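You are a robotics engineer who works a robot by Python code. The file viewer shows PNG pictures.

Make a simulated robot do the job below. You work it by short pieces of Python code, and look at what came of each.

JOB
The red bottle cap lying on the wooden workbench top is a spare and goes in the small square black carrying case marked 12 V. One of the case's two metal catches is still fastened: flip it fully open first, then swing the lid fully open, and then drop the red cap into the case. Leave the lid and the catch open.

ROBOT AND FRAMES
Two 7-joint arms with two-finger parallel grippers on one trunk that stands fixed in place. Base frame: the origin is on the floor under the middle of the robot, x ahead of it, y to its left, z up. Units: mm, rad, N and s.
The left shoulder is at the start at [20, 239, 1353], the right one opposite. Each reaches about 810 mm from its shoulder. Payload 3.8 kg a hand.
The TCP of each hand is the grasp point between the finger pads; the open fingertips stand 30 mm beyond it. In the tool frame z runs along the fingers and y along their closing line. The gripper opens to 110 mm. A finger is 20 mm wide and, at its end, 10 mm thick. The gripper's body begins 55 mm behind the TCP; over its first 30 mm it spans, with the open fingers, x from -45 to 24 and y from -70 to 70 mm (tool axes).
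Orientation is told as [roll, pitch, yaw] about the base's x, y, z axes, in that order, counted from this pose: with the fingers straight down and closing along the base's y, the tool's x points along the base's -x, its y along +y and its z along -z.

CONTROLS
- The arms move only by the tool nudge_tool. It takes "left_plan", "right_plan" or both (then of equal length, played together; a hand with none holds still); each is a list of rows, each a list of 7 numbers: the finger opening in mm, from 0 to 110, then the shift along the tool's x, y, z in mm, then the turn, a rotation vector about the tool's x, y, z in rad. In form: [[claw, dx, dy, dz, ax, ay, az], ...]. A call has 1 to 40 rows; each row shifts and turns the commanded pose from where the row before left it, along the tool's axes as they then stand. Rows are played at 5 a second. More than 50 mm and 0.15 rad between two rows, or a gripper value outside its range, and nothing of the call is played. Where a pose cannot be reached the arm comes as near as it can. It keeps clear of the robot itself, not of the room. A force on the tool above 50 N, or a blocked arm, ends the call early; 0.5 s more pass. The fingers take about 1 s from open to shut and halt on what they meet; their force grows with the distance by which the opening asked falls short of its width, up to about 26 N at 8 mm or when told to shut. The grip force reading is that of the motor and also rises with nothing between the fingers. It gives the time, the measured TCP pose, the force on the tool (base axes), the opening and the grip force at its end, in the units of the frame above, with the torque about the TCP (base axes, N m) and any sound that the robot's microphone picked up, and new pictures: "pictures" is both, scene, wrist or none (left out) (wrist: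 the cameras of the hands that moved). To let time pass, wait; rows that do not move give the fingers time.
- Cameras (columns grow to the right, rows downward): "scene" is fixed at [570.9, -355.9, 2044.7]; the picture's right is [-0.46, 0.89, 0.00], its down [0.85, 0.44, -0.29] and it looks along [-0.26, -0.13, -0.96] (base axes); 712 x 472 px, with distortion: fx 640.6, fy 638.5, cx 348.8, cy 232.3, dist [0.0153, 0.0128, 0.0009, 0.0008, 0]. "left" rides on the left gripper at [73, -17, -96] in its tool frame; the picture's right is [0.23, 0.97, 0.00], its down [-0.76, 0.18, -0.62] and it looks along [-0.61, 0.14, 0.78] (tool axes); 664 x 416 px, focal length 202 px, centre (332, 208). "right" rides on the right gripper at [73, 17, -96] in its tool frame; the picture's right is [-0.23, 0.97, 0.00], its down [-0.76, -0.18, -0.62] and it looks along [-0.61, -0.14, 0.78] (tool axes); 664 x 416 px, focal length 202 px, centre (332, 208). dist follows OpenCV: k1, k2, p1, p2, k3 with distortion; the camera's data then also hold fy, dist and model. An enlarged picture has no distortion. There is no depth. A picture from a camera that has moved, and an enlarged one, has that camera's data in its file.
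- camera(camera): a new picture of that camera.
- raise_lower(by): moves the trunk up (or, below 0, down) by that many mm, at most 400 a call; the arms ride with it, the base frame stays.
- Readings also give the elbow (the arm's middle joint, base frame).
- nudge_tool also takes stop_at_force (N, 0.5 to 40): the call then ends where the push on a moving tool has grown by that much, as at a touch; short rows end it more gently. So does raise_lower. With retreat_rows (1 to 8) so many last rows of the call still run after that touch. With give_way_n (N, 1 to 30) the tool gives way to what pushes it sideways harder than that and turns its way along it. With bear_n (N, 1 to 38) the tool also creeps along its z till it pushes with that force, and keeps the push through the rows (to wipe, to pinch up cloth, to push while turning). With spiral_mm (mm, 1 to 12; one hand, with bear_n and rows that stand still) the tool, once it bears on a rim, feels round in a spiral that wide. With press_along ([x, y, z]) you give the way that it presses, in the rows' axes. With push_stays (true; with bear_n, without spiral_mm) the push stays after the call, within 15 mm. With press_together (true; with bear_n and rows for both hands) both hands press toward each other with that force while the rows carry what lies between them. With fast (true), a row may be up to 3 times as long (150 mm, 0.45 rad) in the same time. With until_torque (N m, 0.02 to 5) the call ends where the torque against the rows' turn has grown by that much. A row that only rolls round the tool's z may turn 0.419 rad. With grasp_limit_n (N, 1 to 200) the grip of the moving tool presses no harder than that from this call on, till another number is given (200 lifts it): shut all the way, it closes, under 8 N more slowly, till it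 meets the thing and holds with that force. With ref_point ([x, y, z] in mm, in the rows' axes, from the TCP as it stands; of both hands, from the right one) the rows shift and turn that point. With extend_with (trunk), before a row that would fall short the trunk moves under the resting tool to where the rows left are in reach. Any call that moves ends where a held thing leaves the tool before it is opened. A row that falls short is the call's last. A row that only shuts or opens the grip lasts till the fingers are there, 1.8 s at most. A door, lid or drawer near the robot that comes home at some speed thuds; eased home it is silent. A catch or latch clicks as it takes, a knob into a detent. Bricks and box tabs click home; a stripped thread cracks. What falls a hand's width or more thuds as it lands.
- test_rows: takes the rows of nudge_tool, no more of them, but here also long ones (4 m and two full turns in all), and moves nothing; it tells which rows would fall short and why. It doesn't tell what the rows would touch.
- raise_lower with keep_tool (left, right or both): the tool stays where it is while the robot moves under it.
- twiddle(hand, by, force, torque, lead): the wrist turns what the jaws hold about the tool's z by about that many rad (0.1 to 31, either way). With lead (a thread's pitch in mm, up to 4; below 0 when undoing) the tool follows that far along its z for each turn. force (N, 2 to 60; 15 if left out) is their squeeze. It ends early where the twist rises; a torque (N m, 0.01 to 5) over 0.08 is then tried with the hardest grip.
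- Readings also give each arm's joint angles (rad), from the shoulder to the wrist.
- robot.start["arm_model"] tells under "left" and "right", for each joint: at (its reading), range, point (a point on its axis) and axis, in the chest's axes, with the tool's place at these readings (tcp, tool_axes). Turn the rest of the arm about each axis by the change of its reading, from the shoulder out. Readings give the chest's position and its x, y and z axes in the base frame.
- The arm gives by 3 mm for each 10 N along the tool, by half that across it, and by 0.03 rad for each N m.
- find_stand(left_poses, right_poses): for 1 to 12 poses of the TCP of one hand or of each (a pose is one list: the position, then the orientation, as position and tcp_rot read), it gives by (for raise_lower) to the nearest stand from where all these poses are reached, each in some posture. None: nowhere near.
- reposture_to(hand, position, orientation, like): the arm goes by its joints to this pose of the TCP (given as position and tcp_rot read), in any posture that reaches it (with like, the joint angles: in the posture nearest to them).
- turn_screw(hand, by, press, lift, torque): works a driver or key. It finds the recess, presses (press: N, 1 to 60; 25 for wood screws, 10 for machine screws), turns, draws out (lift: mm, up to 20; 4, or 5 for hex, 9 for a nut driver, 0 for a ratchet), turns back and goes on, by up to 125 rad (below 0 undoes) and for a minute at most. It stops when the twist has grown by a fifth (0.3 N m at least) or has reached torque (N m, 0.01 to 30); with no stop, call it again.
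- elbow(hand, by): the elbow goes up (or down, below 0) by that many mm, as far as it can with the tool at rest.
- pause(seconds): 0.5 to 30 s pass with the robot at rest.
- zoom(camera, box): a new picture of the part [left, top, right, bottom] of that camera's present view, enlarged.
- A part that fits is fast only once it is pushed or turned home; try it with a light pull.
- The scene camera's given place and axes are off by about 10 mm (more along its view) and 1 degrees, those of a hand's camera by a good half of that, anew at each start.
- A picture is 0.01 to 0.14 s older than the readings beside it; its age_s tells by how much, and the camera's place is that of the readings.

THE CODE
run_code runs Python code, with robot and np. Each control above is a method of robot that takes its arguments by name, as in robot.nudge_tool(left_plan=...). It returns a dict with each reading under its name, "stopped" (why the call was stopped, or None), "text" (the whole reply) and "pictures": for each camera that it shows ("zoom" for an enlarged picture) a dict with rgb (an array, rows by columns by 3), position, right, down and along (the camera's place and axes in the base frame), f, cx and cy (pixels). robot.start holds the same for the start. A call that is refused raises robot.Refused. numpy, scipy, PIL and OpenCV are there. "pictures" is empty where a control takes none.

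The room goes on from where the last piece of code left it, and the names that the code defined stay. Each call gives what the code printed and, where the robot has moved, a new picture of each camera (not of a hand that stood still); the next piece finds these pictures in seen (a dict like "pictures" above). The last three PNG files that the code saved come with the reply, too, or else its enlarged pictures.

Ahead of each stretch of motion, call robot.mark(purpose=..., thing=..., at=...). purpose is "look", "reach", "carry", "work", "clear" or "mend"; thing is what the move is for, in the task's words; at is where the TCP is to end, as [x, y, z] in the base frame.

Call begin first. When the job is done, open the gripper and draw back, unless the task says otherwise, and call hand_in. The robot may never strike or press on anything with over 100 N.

Request:
begin()

```text
The code runs in /workdir/runs/start0.
clock: 0.0
left_position: [356.8, -20.0, 1437.1]
left_tcp_rot: [-0.003, -0.002, 0.001]
left_wrist_force: [-0.3, -0.5, 0.7]
left_torque: [-0.01, 0.0, 0.0]
left_width: 109.9
left_gripper_force: 0.1
left_joint angles: [2.262, 0.154, -1.583, 1.445, -0.899, 1.737, -1.794]
left_elbow: [271.0, 259.3, 1561.7]
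right_position: [343.5, -427.7, 1387.2]
right_tcp_rot: [0.001, 0.0, 0.001]
right_wrist_force: [-0.2, -0.5, -0.3]
right_torque: [0.01, 0.03, 0.02]
right_width: 110.1
right_gripper_force: 0.1
right_joint angles: [-0.075, 2.098, 0.368, 1.789, -0.993, 1.696, -2.766]
right_elbow: [61.1, -507.9, 1521.4]
trunk travel left (down, up): [-450.0, 120.0]
chest position: [0.2, 1.3, 1352.5]
chest axes: [[1.0, 0.0, 0.0], [0.0, 1.0, 0.0], [0.0, 0.0, 1.0]]
at 0 s; pictures: scene, right, left
```

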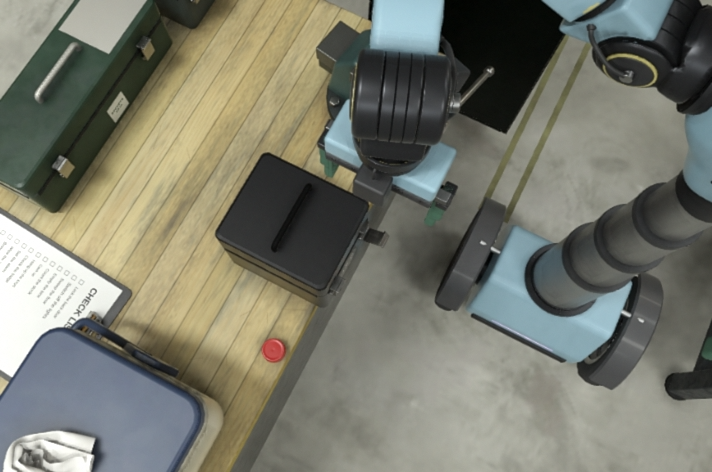

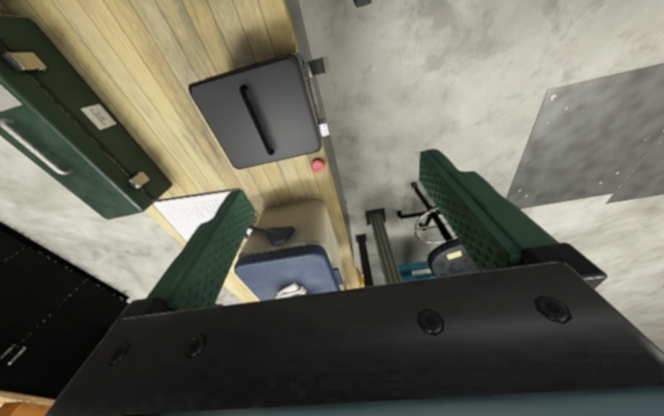

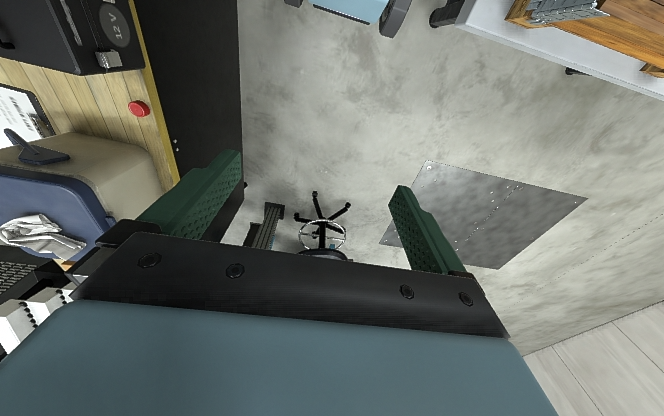

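```python
import json
print(robot.start.keys())
for k,v in robot.start.items():
    if k not in ('pictures','text'): print(k, v)
for c,p in robot.start['pictures'].items():
    print(c,{k:(v if k!='rgb' else v.shape) for k,v in p.items()})
z1=robot.zoom(camera='scene',box=[200,130,410,340])
z2=robot.zoom(camera='left',box=[40,0,200,130])
z3=robot.zoom(camera='right',box=[180,40,360,190])
print(z1['text'])
```

```text
dict_keys(['stopped', 'text', 'clock', 'left_position', 'left_tcp_rot', 'left_wrist_force', 'left_torque', 'left_width', 'left_gripper_force', 'left_joint angles', 'left_elbow', 'right_position', 'right_tcp_rot', 'right_wrist_force', 'right_torque', 'right_width', 'right_gripper_force', 'right_joint angles', 'right_elbow', 'trunk travel left (down, up)', 'chest position', 'chest axes', 'pictures', 'arm_model'])
stopped None
clock 0.0
left_position [356.8, -20.0, 1437.1]
left_tcp_rot [-0.003, -0.002, 0.001]
left_wrist_force [-0.3, -0.5, 0.7]
left_torque [-0.01, 0.0, 0.0]
left_width 109.9
left_gripper_force 0.1
left_joint angles [2.262, 0.154, -1.583, 1.445, -0.899, 1.737, -1.794]
left_elbow [271.0, 259.3, 1561.7]
right_position [343.5, -427.7, 1387.2]
right_tcp_rot [0.001, 0.0, 0.001]
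right_wrist_force [-0.2, -0.5, -0.3]
right_torque [0.01, 0.03, 0.02]
right_width 110.1
right_gripper_force 0.1
right_joint angles [-0.075, 2.098, 0.368, 1.789, -0.993, 1.696, -2.766]
right_elbow [61.1, -507.9, 1521.4]
trunk travel left (down, up) [-450.0, 120.0]
chest position [0.2, 1.3, 1352.5]
chest axes [[1.0, 0.0, 0.0], [0.0, 1.0, 0.0], [0.0, 0.0, 1.0]]
arm_model {'left': {'at': [2.26247, 0.15394, -1.58336, 1.44548, -0.89884, 1.73643, -1.79455], 'range': [[-1.15192, 2.96706], [-0.40143, 2.56563], [-2.56563, 2.56563], [0.03491, 2.51327], [-2.86234, 2.86234], [-2.00713, 2.00713], [-3.00197, 3.00197]], 'point': [[20.0, 169.8, 0.0], [20.0, 238.8, 0.0], [93.6, 253.6, 61.0], [269.1, 259.0, 205.8], [311.9, 175.6, 239.8], [356.5, -18.9, 273.4], [356.6, -19.0, 218.4]], 'axis': [[0.0, -1.0, 0.0], [-0.6378, 0.0, 0.7702], [-0.7611, -0.1533, -0.6303], [0.6363, 0.0125, -0.7713], [-0.2202, 0.9612, -0.1661], [0.9747, 0.2234, 0.0006], [-0.0009, 0.001, 1.0]], 'slides': [False, False, False, False, False, False, False], 'tcp': [356.7, -19.1, 83.4], 'tool_axes': [[-1.0, -0.0015, -0.0009], [-0.0015, 1.0, -0.001], [0.0009, -0.001, -1.0]]}, 'right': {'at': [-0.07557, 2.09876, 0.36792, 1.78861, -0.99239, 1.69611, -2.76652], 'range': [[-1.15192, 2.96706], [-0.40143, 2.56563], [-2.56563, 2.56563], [0.03491, 2.51327], [-2.86234, 2.86234], [-2.00713, 2.00713], [-3.00197, 3.00197]], 'point': [[20.0, -169.8, 0.0], [20.0, -238.8, 0.0], [23.7, -322.4, 48.6], [60.5, -512.0, 169.0], [155.6, -501.1, 197.0], [342.4, -427.5, 222.3], [342.4, -427.5, 167.3]], 'axis': [[0.0, -1.0, 0.0], [-0.9971, 0.0, 0.0756], [0.0381, -0.8639, 0.5023], [-0.2977, 0.47, 0.8309], [0.9231, 0.3636, 0.1251], [-0.3665, 0.9304, 0.0003], [0.0, 0.0003, -1.0]], 'slides': [False, False, False, False, False, False, False], 'tcp': [342.4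, -427.5, 32.3], 'tool_axes': [[-1.0, -0.0002, 0.0], [-0.0002, 1.0, 0.0003], [0.0, 0.0003, -1.0]]}}
scene {'position': array([ 570.9, -355.9, 2044.7]), 'right': array([-0.4588,  0.8885,  0.    ]), 'down': array([ 0.8495,  0.4387, -0.293 ]), 'along': array([-0.2603, -0.1344, -0.9561]), 'f': 640.6, 'cx': 348.8, 'cy': 232.3, 'fy': 638.5, 'dist': array([0.0153, 0.0128, 0.0009, 0.0008, 0.    ]), 'model': 'radial', 'age_s': 0.053, 'rgb': (472, 712, 3)}
right {'position': array([ 269.3, -411.7, 1480.9]), 'right': array([ 2.280e-01,  9.737e-01, -4.000e-04]), 'down': array([ 0.7618, -0.1781,  0.6228]), 'along': array([ 0.6062, -0.1423, -0.7824]), 'f': 201.8, 'cx': 332.0, 'cy': 208.0, 'age_s': 0.027, 'rgb': (416, 664, 3)}
left {'position': array([ 283.6,  -37.2, 1533.5]), 'right': array([-0.2284,  0.9736, -0.0012]), 'down': array([0.7604, 0.1791, 0.6243]), 'along': array([ 0.6081,  0.1416, -0.7812]), 'f': 201.8, 'cx': 332.0, 'cy': 208.0, 'age_s': 0.022, 'rgb': (416, 664, 3)}
2.25 times; it has an f, cx and cy of its own
at 0 s; pictures: 002_zoom.png, 003_zoom.png, 004_zoom.png
```

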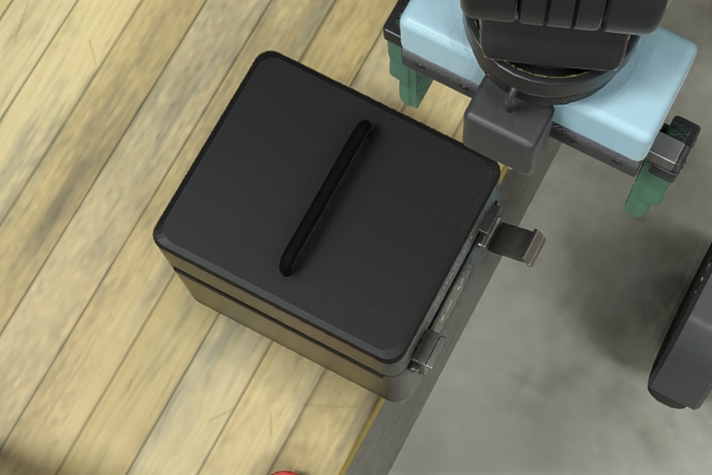

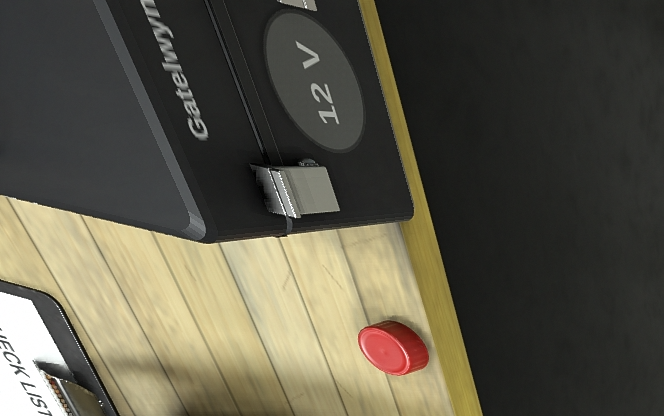

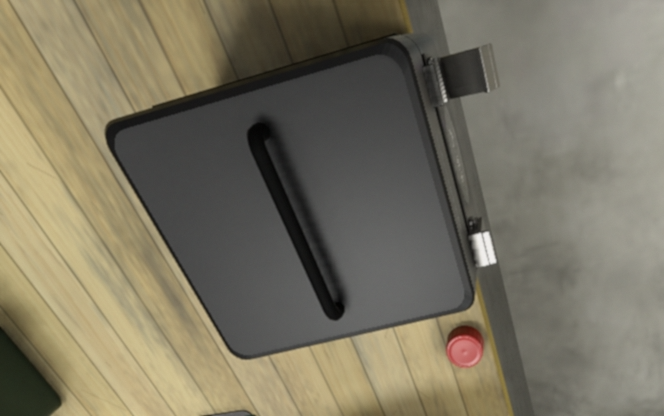

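```python
from PIL import Image
Z={}
def zoom(name,cam,box):
    r=robot.zoom(camera=cam,box=box)
    p=r['pictures']['zoom']
    Z[name]=p
    return p
Z['s1']=z1['pictures']['zoom'];Z['l1']=z2['pictures']['zoom'];Z['r1']=z3['pictures']['zoom']
zoom('s2','scene',[300,205,420,325])
zoom('l2','left',[70,0,170,80])
zoom('r2','right',[270,45,360,145])
for k,p in Z.items(): print(k,{a:(b if a!='rgb' else b.shape) for a,b in p.items()})
```

```text
s1 {'position': array([ 570.9, -355.9, 2044.7]), 'right': array([-0.4588,  0.8885,  0.    ]), 'down': array([ 0.8495,  0.4387, -0.293 ]), 'along': array([-0.2603, -0.1344, -0.9561]), 'f': 1443.7, 'cx': 454.6, 'cy': 231.2, 'age_s': 0.053, 'rgb': (475, 712, 3)}
l1 {'position': array([ 283.6,  -37.2, 1533.5]), 'right': array([-0.2284,  0.9736, -0.0012]), 'down': array([0.7604, 0.1791, 0.6243]), 'along': array([ 0.6081,  0.1416, -0.7812]), 'f': 645.7, 'cx': 1010.4, 'cy': 665.6, 'age_s': 0.022, 'rgb': (416, 664, 3)}
r1 {'position': array([ 269.3, -411.7, 1480.9]), 'right': array([ 2.280e-01,  9.737e-01, -4.000e-04]), 'down': array([ 0.7618, -0.1781,  0.6228]), 'along': array([ 0.6062, -0.1423, -0.7824]), 'f': 559.6, 'cx': 503.9, 'cy': 465.9, 'age_s': 0.027, 'rgb': (416, 664, 3)}
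s2 {'position': array([ 570.9, -355.9, 2044.7]), 'right': array([-0.4588,  0.8885,  0.    ]), 'down': array([ 0.8495,  0.4387, -0.293 ]), 'along': array([-0.2603, -0.1344, -0.9561]), 'f': 2526.7, 'cx': 311.8, 'cy': 107.8, 'age_s': 0.053, 'rgb': (475, 712, 3)}
l2 {'position': array([ 283.6,  -37.2, 1533.5]), 'right': array([-0.2284,  0.9736, -0.0012]), 'down': array([0.7604, 0.1791, 0.6243]), 'along': array([ 0.6081,  0.1416, -0.7812]), 'f': 1049.3, 'cx': 1434.4, 'cy': 1081.6, 'age_s': 0.022, 'rgb': (416, 664, 3)}
r2 {'position': array([ 269.3, -411.7, 1480.9]), 'right': array([ 2.280e-01,  9.737e-01, -4.000e-04]), 'down': array([ 0.7618, -0.1781,  0.6228]), 'along': array([ 0.6062, -0.1423, -0.7824]), 'f': 839.4, 'cx': 402.7, 'cy': 678.1, 'age_s': 0.027, 'rgb': (416, 664, 3)}
at 0 s; pictures: 005_zoom.png, 006_zoom.png, 007_zoom.png
```

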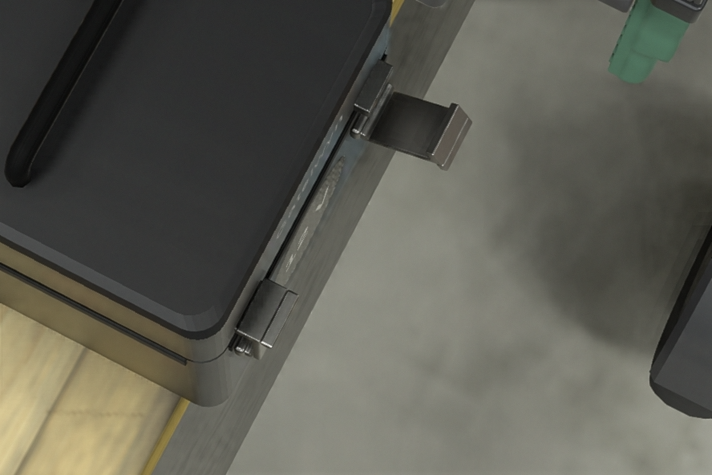

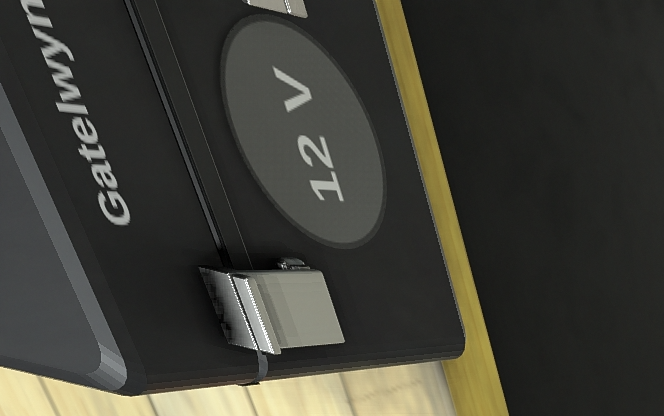

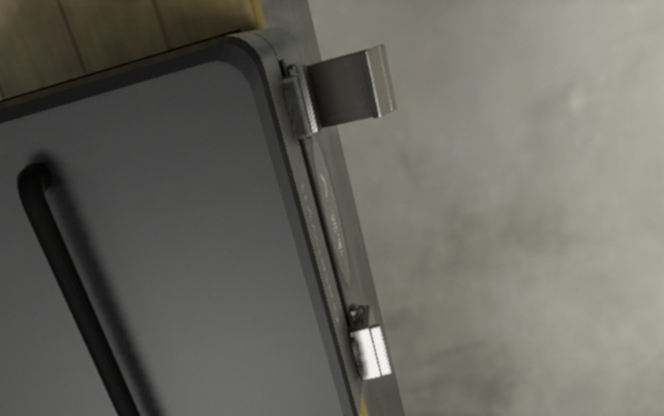

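```python
import cv2
def ray(p,u,v):
    f=p['f'];fy=p.get('fy',f)
    if 'dist' in p and p.get('dist') is not None:
        K=np.array([[f,0,p['cx']],[0,fy,p['cy']],[0,0,1.]])
        x,y=cv2.undistortPoints(np.array([[[u,v]]],float),K,np.array(p['dist'],float))[0,0]
    else:
        x=(u-p['cx'])/f;y=(v-p['cy'])/fy
    d=np.array(p['along'])+x*np.array(p['right'])+y*np.array(p['down'])
    return np.array(p['position'],float),d/np.linalg.norm(d)
def tri(*obs):
    A=np.zeros((3,3));b=np.zeros(3);R=[]
    for p,u,v in obs:
        if isinstance(p,str):p=Z[p]
        o,d=ray(p,u,v);M=np.eye(3)-np.outer(d,d);A+=M;b+=M@o;R.append((o,M))
    X=np.linalg.solve(A,b)
    return X.round(1),[round(float(np.linalg.norm(M@(X-o))),1) for o,M in R]
def proj(p,X):
    if isinstance(p,str):p=Z[p]
    d=np.array(X,float)-p['position'];z=d@p['along']
    return np.array([p['cx']+p['f']*(d@p['right'])/z,p['cy']+p.get('fy',p['f'])*(d@p['down'])/z])
def onplane(p,u,v,ax,val):
    if isinstance(p,str):p=Z[p]
    o,d=ray(p,u,v);t=(val-o[ax])/d[ax];return (o+t*d).round(1)
Z['s0']=robot.start['pictures']['scene'];Z['l0']=robot.start['pictures']['left'];Z['r0']=robot.start['pictures']['right']
print('cap top',tri(('s0',273,349.5),('l1',385,349),('r1',464,350)))
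print('cap top lr',tri(('l1',385,349),('r1',464,350)))
print('lid top corner far +x+y',tri(('s1',395,354),('l1',197,232),('r1',463,298)))
print('lid top corner +x-y',tri(('s1',161,235),('r1',240,354)))
print('lid top corner -x-y',tri(('s1',268,56),('r1',115,133)))
print('lid top corner -x+y',tri(('s1',494,168),('r1',400,52)))
print('handle ends',tri(('s1',287,269),('r1',334,313)),tri(('s1',364,126),('r1',257,133)))
print('open catch tip',tri(('s2',446,169),('r2',396,110)),tri(('s2',472,122),('r2',384,44)))
print('closed catch tip',tri(('s2',271,347),('r2',391,374),('l2',279,353)),tri(('s2',298,294),('r2',380,325),('l2',250,277)))
```

```text
cap top (array([ 522.4, -519. ,  950.1]), [10.9, 7.6, 5.4])
cap top lr (array([ 525.5, -514.4,  948.8]), [3.5, 3.5])
lid top corner far +x+y (array([ 414.6, -478.1, 1098.8]), [9.3, 9.5, 4.2])
lid top corner +x-y (array([ 412.3, -658.2, 1099.8]), [8.2, 8.2])
lid top corner -x-y (array([ 262. , -662.5, 1089.2]), [9.0, 9.0])
lid top corner -x+y (array([ 269. , -474.4, 1123.8]), [7.7, 7.7])
handle ends (array([ 394.7, -568. , 1114.1]), [6.3, 6.3]) (array([ 282.7, -569.2, 1112.6]), [8.7, 8.7])
open catch tip (array([ 301. , -427.9, 1063.7]), [6.0, 6.0]) (array([ 278.8, -427.3, 1065.2]), [6.0, 6.0])
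closed catch tip (array([ 406. , -454.2, 1060.6]), [11.5, 4.4, 8.7]) (array([ 382.4, -454.2, 1060.8]), [11.9, 4.8, 9.1])
at 0 s; pictures: none, as the robot has not moved
```

```python
def crop(p,box,s,name):
    if isinstance(p,str):p=Z[p]
    im=Image.fromarray(p['rgb'].astype(np.uint8)).crop(box)
    im=im.resize((im.width*s,im.height*s),Image.BICUBIC)
    a=np.asarray(im).astype(float)/255
    Image.fromarray((a**0.65*255).astype(np.uint8)).save(name)
zoom('s3','scene',[340,205,400,265]);zoom('s4','scene',[305,250,365,310]);zoom('l3','left',[85,40,135,80])
crop('l2',(180,230,380,400),4,'a.png')
crop('s2',(330,40,490,190),5,'b.png')
crop('s2',(170,260,330,410),5,'c.png')
```

```text
at 0 s; pictures: a.png, b.png, c.png
```

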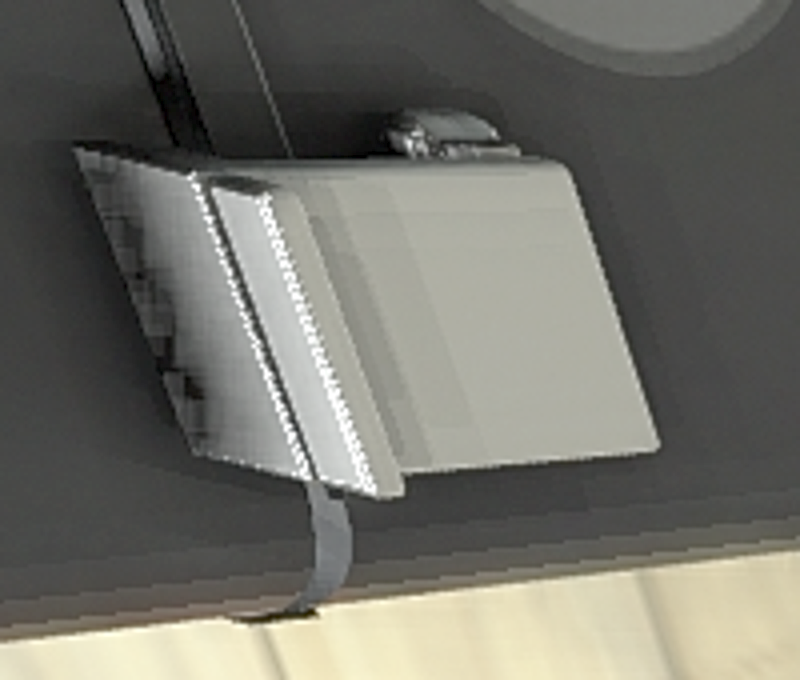

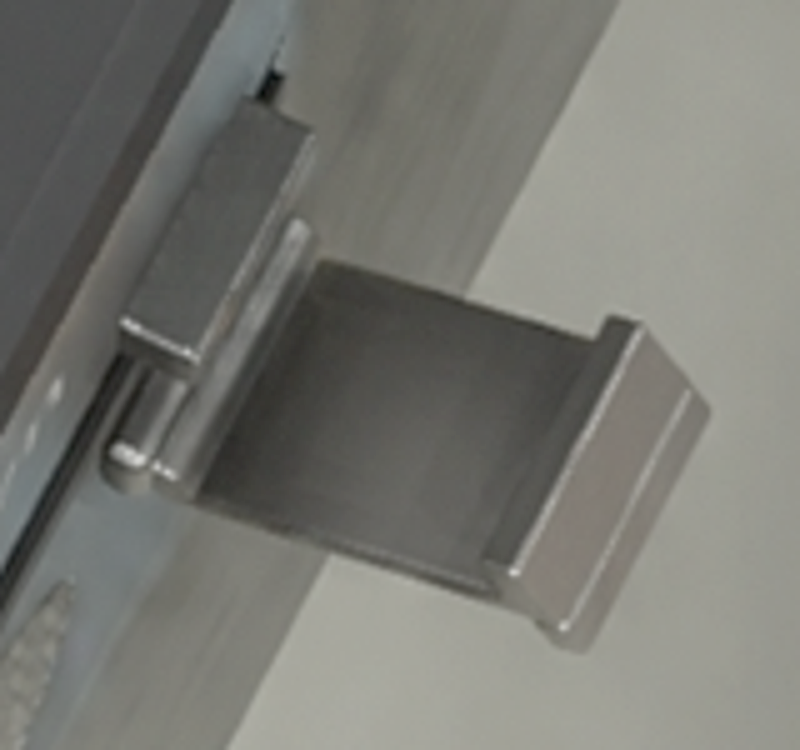

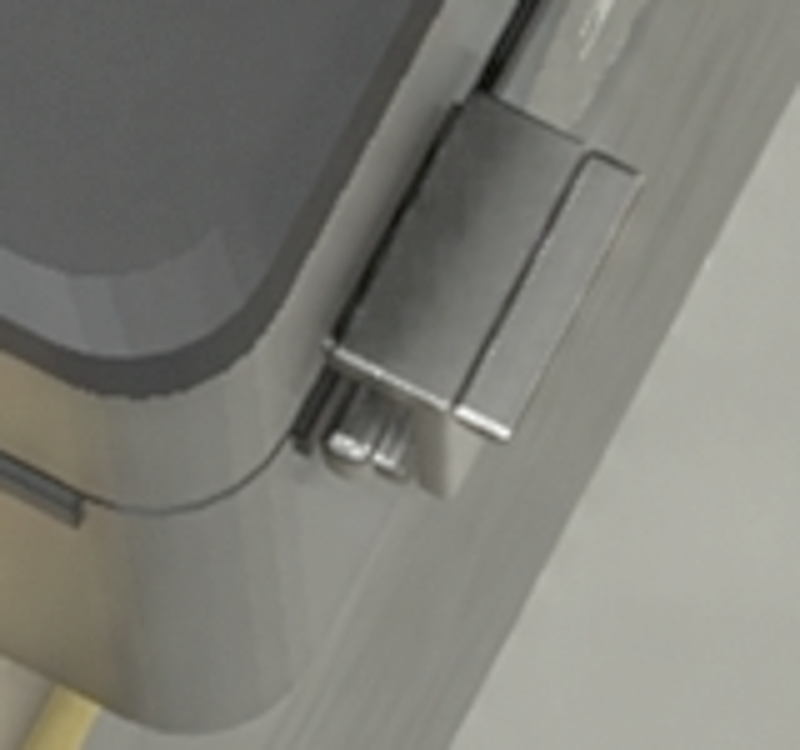

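```python
from scipy.spatial.transform import Rotation as Rot, Slerp
R0=np.diag([-1.,1,-1])
def rpy2R(r): return Rot.from_euler('xyz',r).as_matrix()@R0
def R2rpy(R): return Rot.from_matrix(R@R0).as_euler('xyz')
def Ra(a,yaw=0):
    a=np.radians(a); z=np.array([0,-np.cos(a),-np.sin(a)]); x=np.array([0,np.sin(a),-np.cos(a)]); y=np.cross(z,x)
    return Rot.from_euler('z',yaw,degrees=True).as_matrix()@np.c_[x,y,z]
last=robot.start
def cur(r=None):
    r=r or last
    return np.array(r['right_position'],float),rpy2R(r['right_tcp_rot'])
def rows_from(poses,start=None):
    p,R=start or cur(); out=[]
    for g,q,Q in poses:
        out.append([float(g)]+list(map(float,R.T@(np.array(q)-p)))+list(map(float,Rot.from_matrix(R.T@Q).as_rotvec())))
        p,R=np.array(q,float),Q
    return out
def seg(p0,R0_,g0,p1,R1,g1,n,ease=True):
    s=Slerp([0,1],Rot.from_matrix([R0_,R1]));out=[]
    for i in range(1,n+1):
        t=i/n
        if ease: t=0.5*t+0.5*(3*t*t-2*t**3)
        out.append((g0+(g1-g0)*t,np.array(p0)+(np.array(p1)-np.array(p0))*t,s(t).as_matrix()))
    return out
print('suitcase corner',onplane('s0',222,415,2,945),onplane('s0',200,405,2,1100),onplane('s0',178,385,2,1100))
print('toolbox',tri(('s0',62,167),('r0',139,180)),tri(('s0',146,47),('r0',25,61)),onplane('s0',53,211,2,938),onplane('s0',171,42,2,938))
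print('vise',onplane('s0',335,45,2,1050),onplane('s0',335,100,2,950))
piv=np.array([394,-466,1025.])
P=[(50,[394,-440,1150],Ra(75))]
for th in [0,30,60,90]:
    Q=Rot.from_euler('x',-th,degrees=True).as_matrix()
    P.append((20,piv+Q@np.array([0,20,45]),Q@Ra(75)))
hin=np.array([394,-665,1052.])
for th in [0,30,60,90,110]:
    Q=Rot.from_euler('x',th,degrees=True).as_matrix()
    P.append((20,hin+Q@np.array([0,222,10]),Q@Ra(5)))
P+= [(50,[394,-600,1330],Ra(90)),(50,[524,-516,1150],Ra(90)),(50,[524,-516,970],Ra(90)),(50,[524,-516,1150],Ra(90)),(50,[340,-560,1150],Ra(90)),(50,[340,-560,1000],Ra(90))]
t=robot.test_rows(right_plan=rows_from(P));print(t['text'])
for n in [1,2,3,4,5]:
    print(n,robot.test_rows(right_plan=rows_from(P[:n])))
```

```text
suitcase corner [ 647.9 -551.3  945. ] [ 639.6 -558.6 1100. ] [ 630.2 -601.  1100. ]
toolbox (array([ 418.4, -993.4, 1007.5]), [8.9, 8.9]) (array([  145.7, -1002.4,   998.4]), [8.6, 8.6]) [  480.3 -1008.8   938. ] [   79.3 -1007.    938. ]
vise [   0.  -678.5 1050. ] [  49.6 -654.8  950. ]
right hand would fall short: row 4, 5, 6, 7, 10, 11, 13, 14 (row 4: joint 1, 2 at its end (1 is at the shoulder); short by 25.0 mm and 0.506 rad; another posture of the arm reaches the last pose; with extend_with the robot looks for a place from which the rows are in reach)
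1 {'stopped': None, 'text': 'every row is in reach', 'every row is in reach': '', 'pictures': {}}
2 {'stopped': None, 'text': 'every row is in reach', 'every row is in reach': '', 'pictures': {}}
3 {'stopped': None, 'text': 'every row is in reach', 'every row is in reach': '', 'pictures': {}}
4 {'stopped': None, 'text': 'right hand would fall short: row 4 (row 4: joint 1, 2 at its end (1 is at the shoulder); short by 25.0 mm and 0.506 rad; another posture of the arm reaches the last pose; with extend_with the robot looks for a place from which the rows are in reach)', 'right hand would fall short': 'row 4 (row 4: joint 1, 2 at its end (1 is at the shoulder); short by 25.0 mm and 0.506 rad; another posture of the arm reaches the last pose; with extend_with the robot looks for a place from which the rows are in reach)', 'pictures': {}}
5 {'stopped': None, 'text': 'right hand would fall short: row 4, 5 (row 4: joint 1, 2 at its end (1 is at the shoulder); short by 25.0 mm and 0.506 rad; another posture of the arm reaches the last pose; with extend_with the robot looks for a place from which the rows are in reach)', 'right hand would fall short': 'row 4, 5 (row 4: joint 1, 2 at its end (1 is at the shoulder); short by 25.0 mm and 0.506 rad; another posture of the arm reaches the last pose; with extend_with the robot looks for a place from which the rows are in reach)', 'pictures': {}}
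at 0 s; pictures: scene
```

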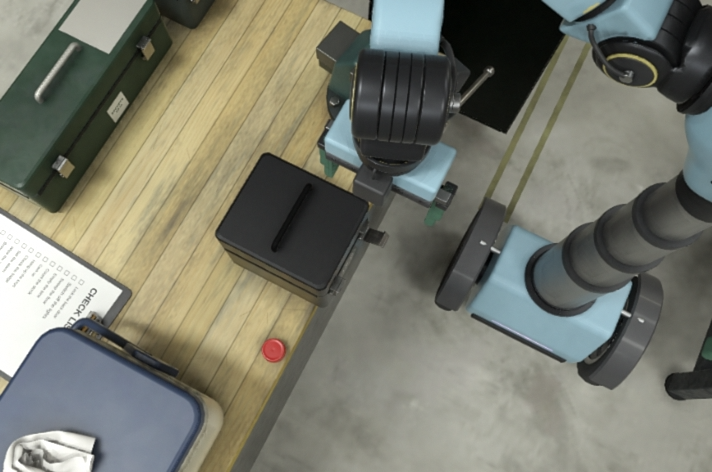

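```python
from scipy.optimize import least_squares
AM=robot.start['arm_model']['right']
q0=np.array(AM['at']);rng_=np.array(AM['range']);PT=np.array(AM['point']);AX=np.array(AM['axis']);AX/=np.linalg.norm(AX,axis=1)[:,None]
T0=np.array(AM['tcp']);TA=np.array(AM['tool_axes']).T
def rodr(a,t):
    K=np.array([[0,-a[2],a[1]],[a[2],0,-a[0]],[-a[1],a[0],0]]);return np.eye(3)+np.sin(t)*K+(1-np.cos(t))*K@K
def fk(q,cz=1352.5):
    R=np.eye(3);t=np.zeros(3);pts=[]
    for i in range(7):
        pts.append(R@PT[i]+t)
        Q=rodr(AX[i],q[i]-q0[i]); t=t+R@(PT[i]-Q@PT[i]); R=R@Q
    c=np.array([0.2,1.3,cz])
    return R@T0+t+c,R@TA,np.array(pts)+c
def ik(p,R,qs,cz=1352.5,m=0.05):
    def f(q):
        a,B,_=fk(q,cz);return np.r_[(a-p)/200,Rot.from_matrix(R.T@B).as_rotvec(),0.003*(q-qs)]
    s=least_squares(f,np.clip(qs,rng_[:,0]+m+1e-3,rng_[:,1]-m-1e-3),bounds=(rng_[:,0]+m,rng_[:,1]-m),max_nfev=60)
    return s.x,np.linalg.norm(s.fun[:6])
np.set_printoptions(precision=2,suppress=True,linewidth=170)
for cz in [1352.5,1250,1450]:
    q=q0.copy();print('cz',cz)
    for g,p,R in P:
        q,e=ik(np.array(p,float),R,q,cz);print(np.round(p),round(np.degrees(np.arctan2(-R[2,2],-R[1,2]))),q,round(e,3),fk(q,cz)[2][3].round())
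```

```text
cz 1352.5
[ 394 -440 1150] 75 [-0.65  2.2   0.25  1.92 -1.46  1.12 -0.92] 0.0 [ 162. -494. 1491.]
[ 394. -446. 1070.] 75 [-0.89  2.22  0.27  1.86 -1.58  0.95 -0.83] 0.0 [ 195. -489. 1457.]
[ 394. -426. 1054.] 45 [-1.1   2.52  0.32  1.93 -1.86  1.25 -0.32] 0.056 [ 271. -419. 1448.]
[ 394. -417. 1030.] 15 [-1.1   2.52  0.3   2.04 -2.03  1.49 -0.21] 0.478 [ 271. -419. 1448.]
[ 394. -421. 1005.] -15 [-1.1   2.52  0.24  2.09 -2.17  1.69 -0.2 ] 0.897 [ 270. -421. 1447.]
[ 394. -443. 1062.] 5 [-1.1   2.52  0.28  2.03 -2.08  1.65 -0.23] 0.453 [ 270. -420. 1447.]
[ 394. -478. 1172.] 35 [-0.87  2.37  0.34  1.98 -1.91  1.57 -0.52] 0.0 [ 221. -454. 1485.]
[ 394. -563. 1249.] 65 [-0.46  1.94  0.39  1.71 -1.68  1.56 -1.27] 0.0 [ 101. -534. 1453.]
[ 394. -675. 1274.] 95 [-0.84  2.    0.67  0.75 -1.14  1.67 -2.07] 0.0 [ 149. -523. 1436.]
[ 394. -750. 1257.] 115 [-1.1   2.13  0.    0.25 -0.14  1.73 -2.49] 0.31 [ 186. -511. 1403.]
[ 394 -600 1330] 90 [-0.37  2.39 -0.23  1.19 -0.58  1.36 -2.  ] 0.0 [ 132. -462. 1558.]
[ 524 -516 1150] 90 [-1.06  2.52  0.11  0.97 -0.44  1.08 -1.87] 0.0 [ 264. -424. 1456.]
[ 524 -516  970] 90 [-1.1   2.46 -0.    1.38 -0.54  0.45 -1.75] 0.41 [ 257. -441. 1439.]
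[ 524 -516 1150] 90 [-1.06  2.52  0.11  0.97 -0.44  1.08 -1.87] 0.0 [ 264. -424. 1456.]
[ 340 -560 1150] 90 [-0.46  2.4  -0.47  1.7  -0.53  0.72 -1.96] 0.0 [ 145. -465. 1546.]
[ 340 -560 1000] 90 [-0.95  2.26 -0.24  1.56 -0.57  0.46 -1.93] 0.0 [ 200. -490. 1445.]
cz 1250
[ 394 -440 1150] 75 [-0.37  2.34  0.14  1.89 -1.19  1.21 -1.1 ] 0.0 [ 130. -466. 1452.]
[ 394. -446. 1070.] 75 [-0.55  2.32  0.11  1.91 -1.32  1.04 -1.  ] 0.0 [ 160. -472. 1424.]
[ 394. -426. 1054.] 45 [-0.83  2.52  0.31  2.01 -1.7   1.36 -0.47] 0.0 [ 236. -419. 1408.]
[ 394. -417. 1030.] 15 [-1.1   2.52  0.46  2.02 -1.97  1.82 -0.28] 0.175 [ 272. -416. 1348.]
[ 394. -421. 1005.] -15 [-1.1   2.52  0.33  2.08 -2.15  1.96 -0.27] 0.574 [ 271. -419. 1346.]
[ 394. -443. 1062.] 5 [-1.1   2.52  0.42  2.   -2.04  1.96 -0.32] 0.143 [ 272. -417. 1347.]
[ 394. -478. 1172.] 35 [-0.69  2.22  0.53  2.   -1.89  1.84 -0.78] 0.0 [ 171. -486. 1393.]
[ 394. -563. 1249.] 65 [-0.47  1.96  0.67  1.58 -1.65  1.82 -1.41] 0.0 [ 104. -528. 1365.]
[ 394. -675. 1274.] 95 [-0.96  2.26  0.8   0.19 -1.17  1.94 -2.33] 0.01 [ 213. -473. 1361.]
[ 394. -750. 1257.] 115 [-0.95  2.12  0.75  0.19 -0.96  1.9  -2.37] 0.387 [ 184. -502. 1340.]
[ 394 -600 1330] 90 [-0.53  2.16  0.68  0.88 -1.21  1.93 -1.86] 0.0 [ 138. -496. 1406.]
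[ 524 -516 1150] 90 [-1.04  2.3   0.76  0.91 -1.05  1.49 -1.66] 0.0 [ 230. -463. 1349.]
[ 524 -516  970] 90 [-1.1   2.52  0.04  1.14 -0.4   0.8  -1.86] 0.113 [ 267. -426. 1342.]
[ 524 -516 1150] 90 [-0.9   2.52  0.15  0.91 -0.52  1.31 -1.84] 0.0 [ 245. -423. 1392.]
[ 340 -560 1150] 90 [-0.2   2.43 -0.45  1.66 -0.61  1.02 -1.9 ] 0.0 [  93. -458. 1475.]
[ 340 -560 1000] 90 [-0.55  2.28 -0.39  1.68 -0.7   0.67 -1.83] 0.0 [ 149. -489. 1409.]
cz 1450
[ 394 -440 1150] 75 [-0.99  2.18  0.37  1.85 -1.65  0.99 -0.79] 0.0 [ 197. -496. 1532.]
[ 394. -446. 1070.] 75 [-1.1   2.52  0.03  1.77 -1.52  0.48 -0.68] 0.078 [ 267. -426. 1542.]
[ 394. -426. 1054.] 45 [-1.1   2.52  0.15  1.95 -1.98  0.91 -0.23] 0.387 [ 269. -423. 1543.]
[ 394. -417. 1030.] 15 [-1.1   2.52  0.17  2.03 -2.1   1.19 -0.15] 0.797 [ 269. -422. 1543.]
[ 394. -421. 1005.] -15 [-1.1   2.52  0.14  2.08 -2.2   1.4  -0.15] 1.217 [ 269. -423. 1543.]
[ 394. -443. 1062.] 5 [-1.1   2.52  0.16  2.03 -2.13  1.35 -0.17] 0.769 [ 269. -423. 1543.]
[ 394. -478. 1172.] 35 [-1.1   2.52  0.25  1.88 -1.94  1.35 -0.33] 0.031 [ 270. -421. 1544.]
[ 394. -563. 1249.] 65 [-0.62  2.02  0.21  1.73 -1.69  1.24 -1.13] 0.0 [ 128. -525. 1552.]
[ 394. -675. 1274.] 95 [-0.95  1.96  0.5   0.86 -1.    1.41 -2.08] 0.0 [ 147. -530. 1508.]
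[ 394. -750. 1257.] 115 [-1.1   2.07 -0.    0.51 -0.16  1.45 -2.5 ] 0.32 [ 172. -520. 1494.]
[ 394 -600 1330] 90 [-0.47  2.32 -0.24  1.33 -0.62  1.12 -1.96] 0.0 [ 142. -480. 1627.]
[ 524 -516 1150] 90 [-1.1   2.52  0.01  1.19 -0.4   0.72 -1.85] 0.162 [ 267. -426. 1542.]
[ 524 -516  970] 90 [-1.1   2.37 -0.    1.52 -0.82  0.27 -1.54] 0.774 [ 239. -463. 1528.]
[ 524 -516 1150] 90 [-1.1   2.52  0.01  1.19 -0.4   0.72 -1.85] 0.162 [ 267. -426. 1542.]
[ 340 -560 1150] 90 [-0.77  2.33 -0.37  1.64 -0.49  0.52 -1.98] 0.0 [ 189. -479. 1585.]
[ 340 -560 1000] 90 [-1.1   2.02 -0.    1.58 -1.17  0.38 -1.52] 0.23 [ 158. -528. 1487.]
at 0 s; pictures: none, as the robot has not moved
```

```python
def ik_sw(p,R,ez,cz,qs,m=0.03):
    def f(q):
        a,B,pts=fk(q,cz);return np.r_[(a-p)/200,Rot.from_matrix(R.T@B).as_rotvec(),(pts[3][2]-cz-ez)/600]
    s=least_squares(f,np.clip(qs,rng_[:,0]+m+1e-3,rng_[:,1]-m-1e-3),bounds=(rng_[:,0]+m,rng_[:,1]-m),max_nfev=40)
    return s.x,np.linalg.norm(s.fun)
rs=np.random.RandomState(0)
def enum(p,R,cz,ezs=(150,80,20,-40,-100,-160,-220,-280)):
    for ez in ezs:
        found=[]
        for qs in [np.array([-.5,2,.3,1.8,-1.4,1.2,-1]),np.array([.5,1.,-1,1.8,-.5,1.2,-1]),np.array([.5,.5,0,1.5,-1,1.2,-1]),np.array([1.5,1.2,-1.5,1.5,-1,1.2,-1]),np.array([1.,.3,1,1.5,-2,1.2,0]),np.array([2.5,1.5,-2.2,1.5,-1,1.2,-1])]:
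            q,e=ik_sw(np.array(p,float),R,ez,cz,qs)
            if e<0.005 and not any(np.abs(q-f).max()<0.1 for f in found): found.append(q)
        for q in found: print('   ',ez,q,fk(q,cz)[2][3].round())
import time;t=time.time()
for i in [1,3,5,8,9,12]:
    g,p,R=P[i];print(i,np.round(p),round(np.degrees(np.arctan2(-R[2,2],-R[1,2]))));enum(p,R,1352.5)
print(time.time()-t)
```

```text
1 [ 394. -446. 1070.] 75
    150 [-0.84  2.5   0.    1.86 -1.34  0.66 -0.88] [ 232. -431. 1502.]
    80 [-0.96  2.12  0.41  1.86 -1.65  1.07 -0.84] [ 181. -507. 1433.]
    20 [ 1.85  1.21 -2.23  1.86 -1.81  1.32 -0.88] [ 155. -531. 1372.]
    -40 [ 1.21  1.27 -1.45  1.86 -1.95  1.54 -0.95] [ 137. -537. 1312.]
    -100 [ 0.66  1.17 -0.76  1.86 -2.11  1.74 -1.05] [ 125. -527. 1252.]
    -160 [ 0.41  0.99 -0.35  1.86 -2.31  1.93 -1.2 ] [ 120. -501. 1193.]
3 [ 394. -417. 1030.] 15
    -40 [ 1.51  0.57 -2.43  1.66 -2.15  1.95 -0.25] [ 300. -395. 1312.]
5 [ 394. -443. 1062.] 5
8 [ 394. -675. 1274.] 95
    80 [-0.87  1.99  0.73  0.75 -1.18  1.69 -2.07] [ 148. -524. 1433.]
    80 [ 2.28  1.15 -2.42  0.75 -1.18  1.69 -2.07] [ 148. -524. 1432.]
    20 [ 1.62  1.2  -1.12  0.75 -1.85  1.96 -2.05] [ 160. -529. 1372.]
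9 [ 394. -750. 1257.] 115
12 [ 524 -516  970] 90
    -100 [ 1.13  0.78 -1.36  0.64 -1.68  1.26 -1.72] [ 249. -444. 1252.]
    -160 [ 0.86  0.53 -0.1   0.64 -2.72  1.55 -1.93] [ 251. -399. 1193.]
7.501135587692261
at 0 s; pictures: none, as the robot has not moved
```

```python
def tipP(tip,a,yaw=0):
    R=Ra(a,yaw);return np.array(tip,float)-30*R[:,2],R
tests={'catch85':tipP([394,-455,1050],85),'catchend45':tipP([394,-435,1025],45),'catchend30':tipP([394,-435,1025],30),'catchend20':tipP([394,-435,1025],20),
'keep30':tipP([394,-470,1055],30),'keep20':tipP([394,-470,1055],20),'keep10':tipP([394,-470,1055],10),
'keepN30':tipP([290,-470,1055],30),'keepN20':tipP([290,-470,1055],20),
'lid100_90':tipP([394,-700,1243],90),'lid100_75':tipP([394,-700,1243],75),'lid115_90':tipP([394,-750,1228],90),'lid115_75':tipP([394,-750,1228],75),'lid115_60':tipP([394,-750,1228],60),
'cap90':tipP([524,-516,941],90),'cap75':tipP([524,-516,941],75),'drop':tipP([340,-560,975],90)}
for cz in [1280,1240,1200,1160]:
    print(cz)
    for k,(p,R) in tests.items():
        q,e=ik(p,R,np.array([-.7,2.3,.3,1.6,-1.5,1.3,-1]),cz,0.03);print('  ',k,q,round(e,3))
```

```text
1280
   catch85 [-0.64  2.03  0.33  1.84 -1.37  1.18 -1.11] 0.0
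   catchend45 [-0.96  2.54  0.35  1.98 -1.75  1.35 -0.38] 0.0
   catchend30 [-1.12  2.54  0.48  1.97 -1.88  1.64 -0.29] 0.053
   catchend20 [-1.12  2.54  0.46  2.01 -1.93  1.72 -0.26] 0.183
   keep30 [-1.01  2.54  0.36  1.97 -1.87  1.59 -0.35] 0.0
   keep20 [-1.12  2.54  0.42  1.95 -1.95  1.77 -0.3 ] 0.033
   keep10 [-1.12  2.54  0.4   1.98 -2.01  1.84 -0.28] 0.16
   keepN30 [-0.9   2.46  0.22  2.34 -1.94  1.64 -0.08] 0.0
   keepN20 [-1.06  2.54  0.26  2.29 -1.93  1.79  0.02] 0.0
   lid100_90 [-0.95  2.21  0.65  0.29 -1.09  1.8  -2.32] 0.0
   lid100_75 [-0.52  2.09  0.38  0.95 -1.34  1.57 -1.95] 0.0
   lid115_90 [-1.01  2.21  0.41  0.19 -0.85  1.69 -2.44] 0.122
   lid115_75 [-0.79  2.13  0.48  0.59 -1.26  1.54 -2.19] 0.0
   lid115_60 [-0.48  2.09  0.22  1.05 -1.52  1.37 -1.86] 0.0
   cap90 [-1.12  2.53  0.    1.19 -0.37  0.7  -1.87] 0.167
   cap75 [-1.12  2.54  0.11  1.28 -0.93  0.68 -1.39] 0.141
   drop [-0.39  1.77 -0.06  1.66 -1.42  1.1  -1.48] 0.0
1240
   catch85 [-0.54  2.02  0.34  1.84 -1.33  1.28 -1.14] 0.0
   catchend45 [-0.84  2.53  0.34  2.02 -1.68  1.38 -0.45] 0.0
   catchend30 [-1.06  2.54  0.5   1.99 -1.83  1.71 -0.33] 0.0
   catchend20 [-1.12  2.54  0.53  1.99 -1.91  1.85 -0.29] 0.072
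   keep30 [-0.89  2.54  0.34  2.01 -1.81  1.61 -0.41] 0.0
   keep20 [-1.03  2.54  0.42  1.98 -1.91  1.81 -0.35] 0.0
   keep10 [-1.12  2.54  0.46  1.96 -1.99  1.96 -0.32] 0.043
   keepN30 [-0.74  2.46  0.19  2.39 -1.87  1.65 -0.17] 0.0
   keepN20 [-0.9   2.54  0.23  2.36 -1.88  1.79 -0.04] 0.0
   lid100_90 [-0.91  2.28  0.44  0.19 -0.92  1.84 -2.38] 0.046
   lid100_75 [-0.55  2.15  0.42  0.82 -1.31  1.65 -2.03] 0.0
   lid115_90 [-0.91  2.24  0.31  0.19 -0.81  1.72 -2.44] 0.165
   lid115_75 [-0.92  2.24  0.56  0.27 -1.21  1.64 -2.36] 0.0
   lid115_60 [-0.48  2.14  0.26  0.96 -1.49  1.44 -1.94] 0.0
   cap90 [-1.12  2.54  0.03  1.08 -0.36  0.86 -1.89] 0.071
   cap75 [-1.12  2.54  0.18  1.18 -0.9   0.85 -1.45] 0.038
   drop [-0.23  1.88 -0.21  1.69 -1.3   1.1  -1.51] 0.0
1200
   catch85 [-0.46  2.03  0.36  1.81 -1.28  1.38 -1.16] 0.0
   catchend45 [-0.73  2.53  0.33  2.04 -1.62  1.42 -0.53] 0.0
   catchend30 [-0.93  2.54  0.48  2.02 -1.78  1.73 -0.39] 0.0
   catchend20 [-1.08  2.54  0.57  1.99 -1.88  1.94 -0.34] 0.0
   keep30 [-0.77  2.54  0.33  2.03 -1.77  1.63 -0.49] 0.0
   keep20 [-0.9   2.54  0.4   2.02 -1.87  1.82 -0.42] 0.0
   keep10 [-1.02  2.54  0.44  1.99 -1.96  1.98 -0.37] 0.025
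   keepN30 [-0.58  2.47  0.16  2.42 -1.8   1.65 -0.26] 0.0
   keepN20 [-0.74  2.54  0.21  2.4  -1.82  1.79 -0.13] 0.0
   lid100_90 [-0.83  2.32  0.36  0.19 -0.89  1.86 -2.38] 0.103
   lid100_75 [-0.61  2.24  0.46  0.63 -1.28  1.72 -2.13] 0.0
   lid115_90 [-0.85  2.24  0.54  0.19 -1.09  1.76 -2.42] 0.216
   lid115_75 [-0.89  2.29  0.55  0.19 -1.22  1.69 -2.41] 0.05
   lid115_60 [-0.51  2.19  0.31  0.83 -1.46  1.5  -2.03] 0.0
   cap90 [-1.12  2.49  0.17  0.96 -0.49  1.05 -1.85] 0.0
   cap75 [-1.12  2.41  0.45  1.15 -1.15  1.08 -1.4 ] 0.0
   drop [-0.12  1.93 -0.25  1.7  -1.24  1.17 -1.54] 0.0
1160
   catch85 [-0.4   2.06  0.39  1.78 -1.23  1.47 -1.19] 0.0
   catchend45 [-0.62  2.53  0.33  2.03 -1.56  1.46 -0.61] 0.0
   catchend30 [-0.81  2.54  0.47  2.04 -1.72  1.74 -0.46] 0.0
   catchend20 [-0.96  2.54  0.55  2.03 -1.83  1.95 -0.4 ] 0.0
   keep30 [-0.66  2.54  0.32  2.04 -1.72  1.65 -0.58] 0.0
   keep20 [-0.79  2.54  0.39  2.04 -1.83  1.83 -0.49] 0.0
   keep10 [-0.89  2.54  0.42  2.03 -1.93  1.98 -0.44] 0.029
   keepN30 [-0.42  2.5   0.14  2.43 -1.72  1.65 -0.38] 0.0
   keepN20 [-0.58  2.54  0.2   2.43 -1.77  1.8  -0.24] 0.0
   lid100_90 [-0.76  2.35  0.36  0.19 -0.94  1.89 -2.38] 0.168
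   lid100_75 [-0.81  2.38  0.67  0.19 -1.36  1.84 -2.36] 0.011
   lid115_90 [-0.77  2.28  0.5   0.19 -1.1   1.78 -2.42] 0.275
   lid115_75 [-0.82  2.31  0.64  0.19 -1.36  1.72 -2.41] 0.109
   lid115_60 [-0.58  2.27  0.36  0.64 -1.42  1.56 -2.15] 0.0
   cap90 [-1.12  2.32  0.57  0.97 -0.92  1.25 -1.68] 0.0
   cap75 [-1.06  2.36  0.54  1.17 -1.22  1.2  -1.4 ] 0.0
   drop [-0.03  1.96 -0.25  1.69 -1.2   1.26 -1.55] 0.0
at 0 s; pictures: none, as the robot has not moved
```

```python
HP={}  # hand pose for each picture
def hp(r,hand): return np.array(r[hand+'_position'],float),rpy2R(r[hand+'_tcp_rot'])
for k in Z:
    if k[0]=='l':HP[k]=hp(robot.start,'left')
    if k[0]=='r':HP[k]=hp(robot.start,'right')
def zoom(name,cam,box):
    r=robot.zoom(camera=cam,box=[float(b) for b in box]);Z[name]=r['pictures']['zoom']
    if cam!='scene':HP[name]=hp(last,cam)
    return Z[name]
def snap(name,cam):
    r=robot.camera(camera=cam);Z[name]=r['pictures'][cam]
    if cam!='scene':HP[name]=hp(last,cam)
    return Z[name]
zoom('r_fl','right',[190,160,301,230]);zoom('r_fr','right',[395,135,506,205])
zoom('r_c','right',[265,105,376,175]);zoom('r_o','right',[262,35,373,105])
zoom('s_g','scene',[300,100,480,240])
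robot.mark(purpose='reach',thing='fastened metal catch',at=[343,-428,1247])
last=robot.raise_lower(by=-140);print(last['text'])
snap('rB','right');snap('lB','left');snap('sB','scene')
print(proj('rB',[394,-460,1060]),proj('lB',[394,-460,1060]))
```

```text
clock: 2.3
left_position: [357.4, -18.9, 1298.7]
left_tcp_rot: [-0.003, -0.002, 0.001]
left_wrist_force: [0.3, -0.3, -0.5]
left_torque: [-0.01, -0.01, 0.01]
left_width: 109.9
left_gripper_force: 0.0
left_joint angles: [2.264, 0.154, -1.583, 1.445, -0.897, 1.737, -1.794]
left_elbow: [266.2, 258.8, 1420.5]
right_position: [342.8, -427.3, 1246.0]
right_tcp_rot: [0.001, 0.0, 0.001]
right_wrist_force: [0.0, 0.1, 0.3]
right_torque: [0.02, 0.0, 0.01]
right_width: 110.1
right_gripper_force: 0.1
right_joint angles: [-0.075, 2.1, 0.367, 1.789, -0.991, 1.696, -2.766]
right_elbow: [63.0, -511.3, 1386.5]
trunk travel left (down, up): [-310.0, 260.0]
chest position: [0.6, 0.2, 1213.2]
chest axes: [[1.0, 0.0, 0.0001], [0.0, 1.0, -0.0001], [-0.0001, 0.0001, 1.0]]
[318.72 160.29] [ 4.47 57.65]
at 2 s; pictures: scene, right, left, 020_zoom.png, 021_zoom.png, 022_zoom.png
```

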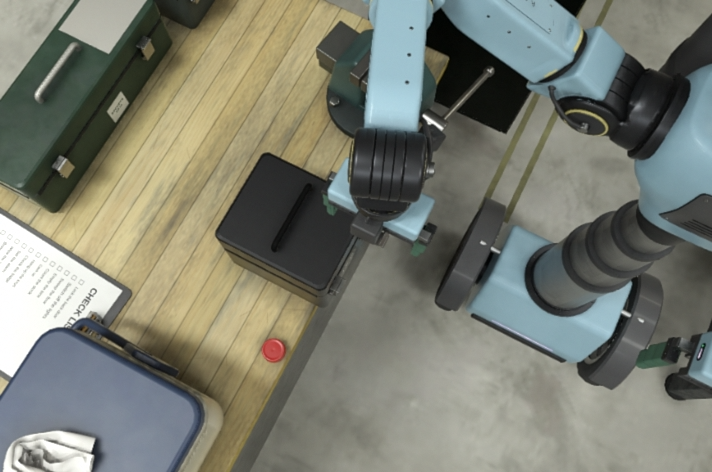

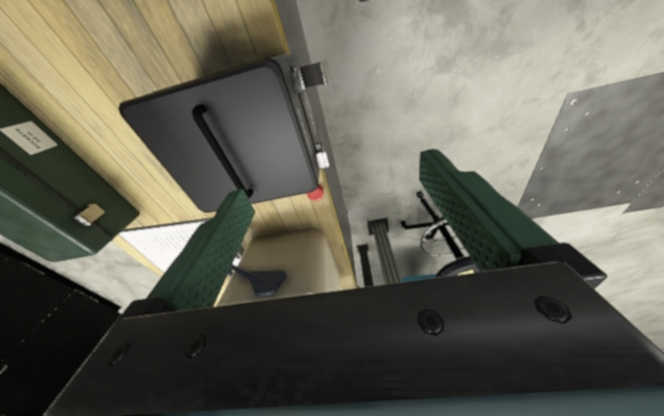

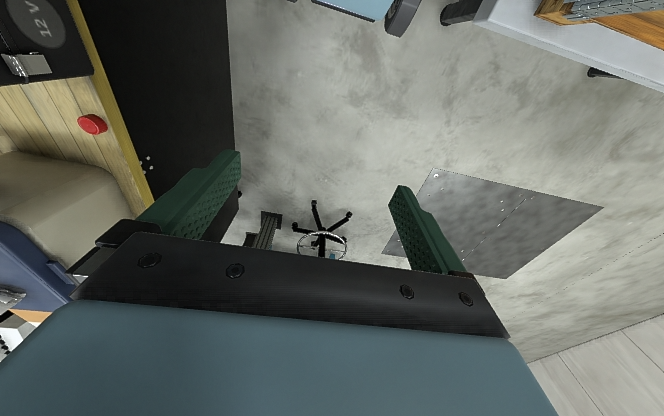

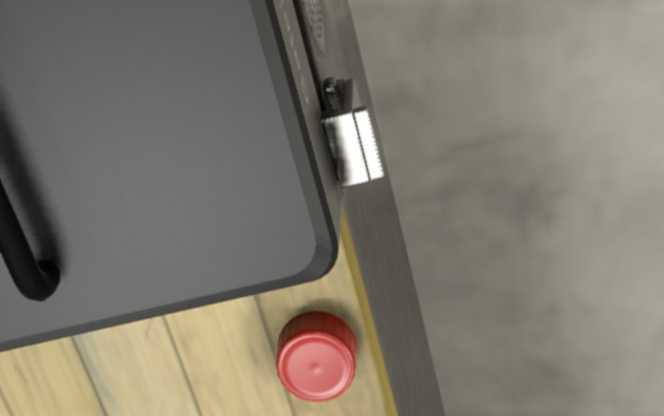

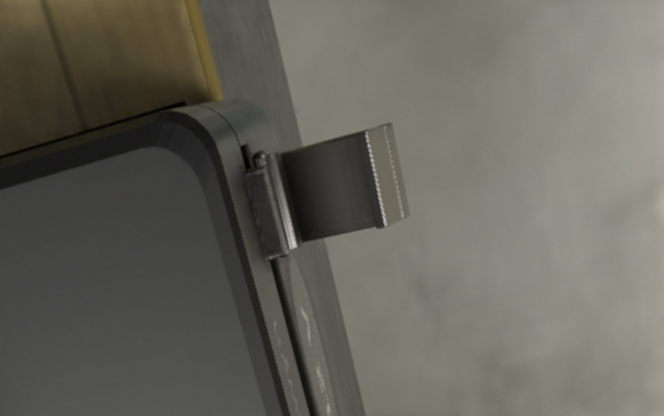

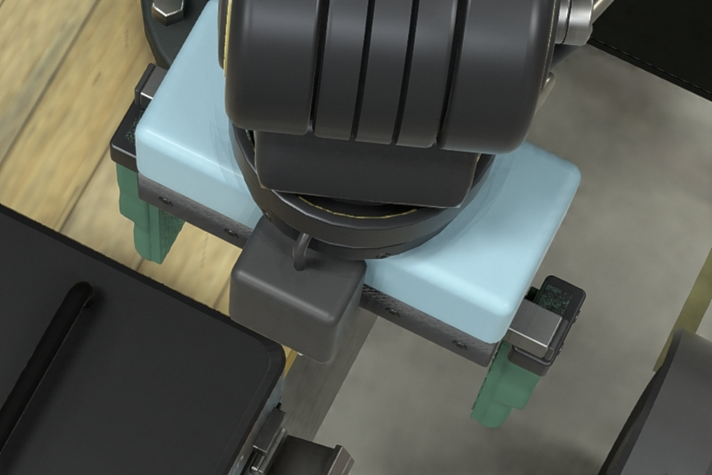

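```python
zoom('rB_c','right',[270,125,381,195]);zoom('rB_o','right',[255,45,366,115]);zoom('lB_c','left',[0,30,111,100]);zoom('lB_cap','left',[40,90,151,160]);zoom('rB_lid','right',[110,45,376,215])
def grid(names,out,cols=2,gam=0.8):
    ims=[(255*(Z[n]['rgb']/255.)**gam).astype(np.uint8) for n in names]
    h=max(i.shape[0] for i in ims);w=max(i.shape[1] for i in ims)
    G=np.zeros((h*((len(ims)+cols-1)//cols),w*cols,3),np.uint8)
    for k,i in enumerate(ims):G[(k//cols)*h:(k//cols)*h+i.shape[0],(k%cols)*w:(k%cols)*w+i.shape[1]]=i
    Image.fromarray(G).save(out)
grid(['rB_c'],'a.png',1);grid(['rB_o'],'b.png',1);grid(['lB_c'],'c.png',1)
```

```text
at 2 s; pictures: a.png, b.png, c.png
```

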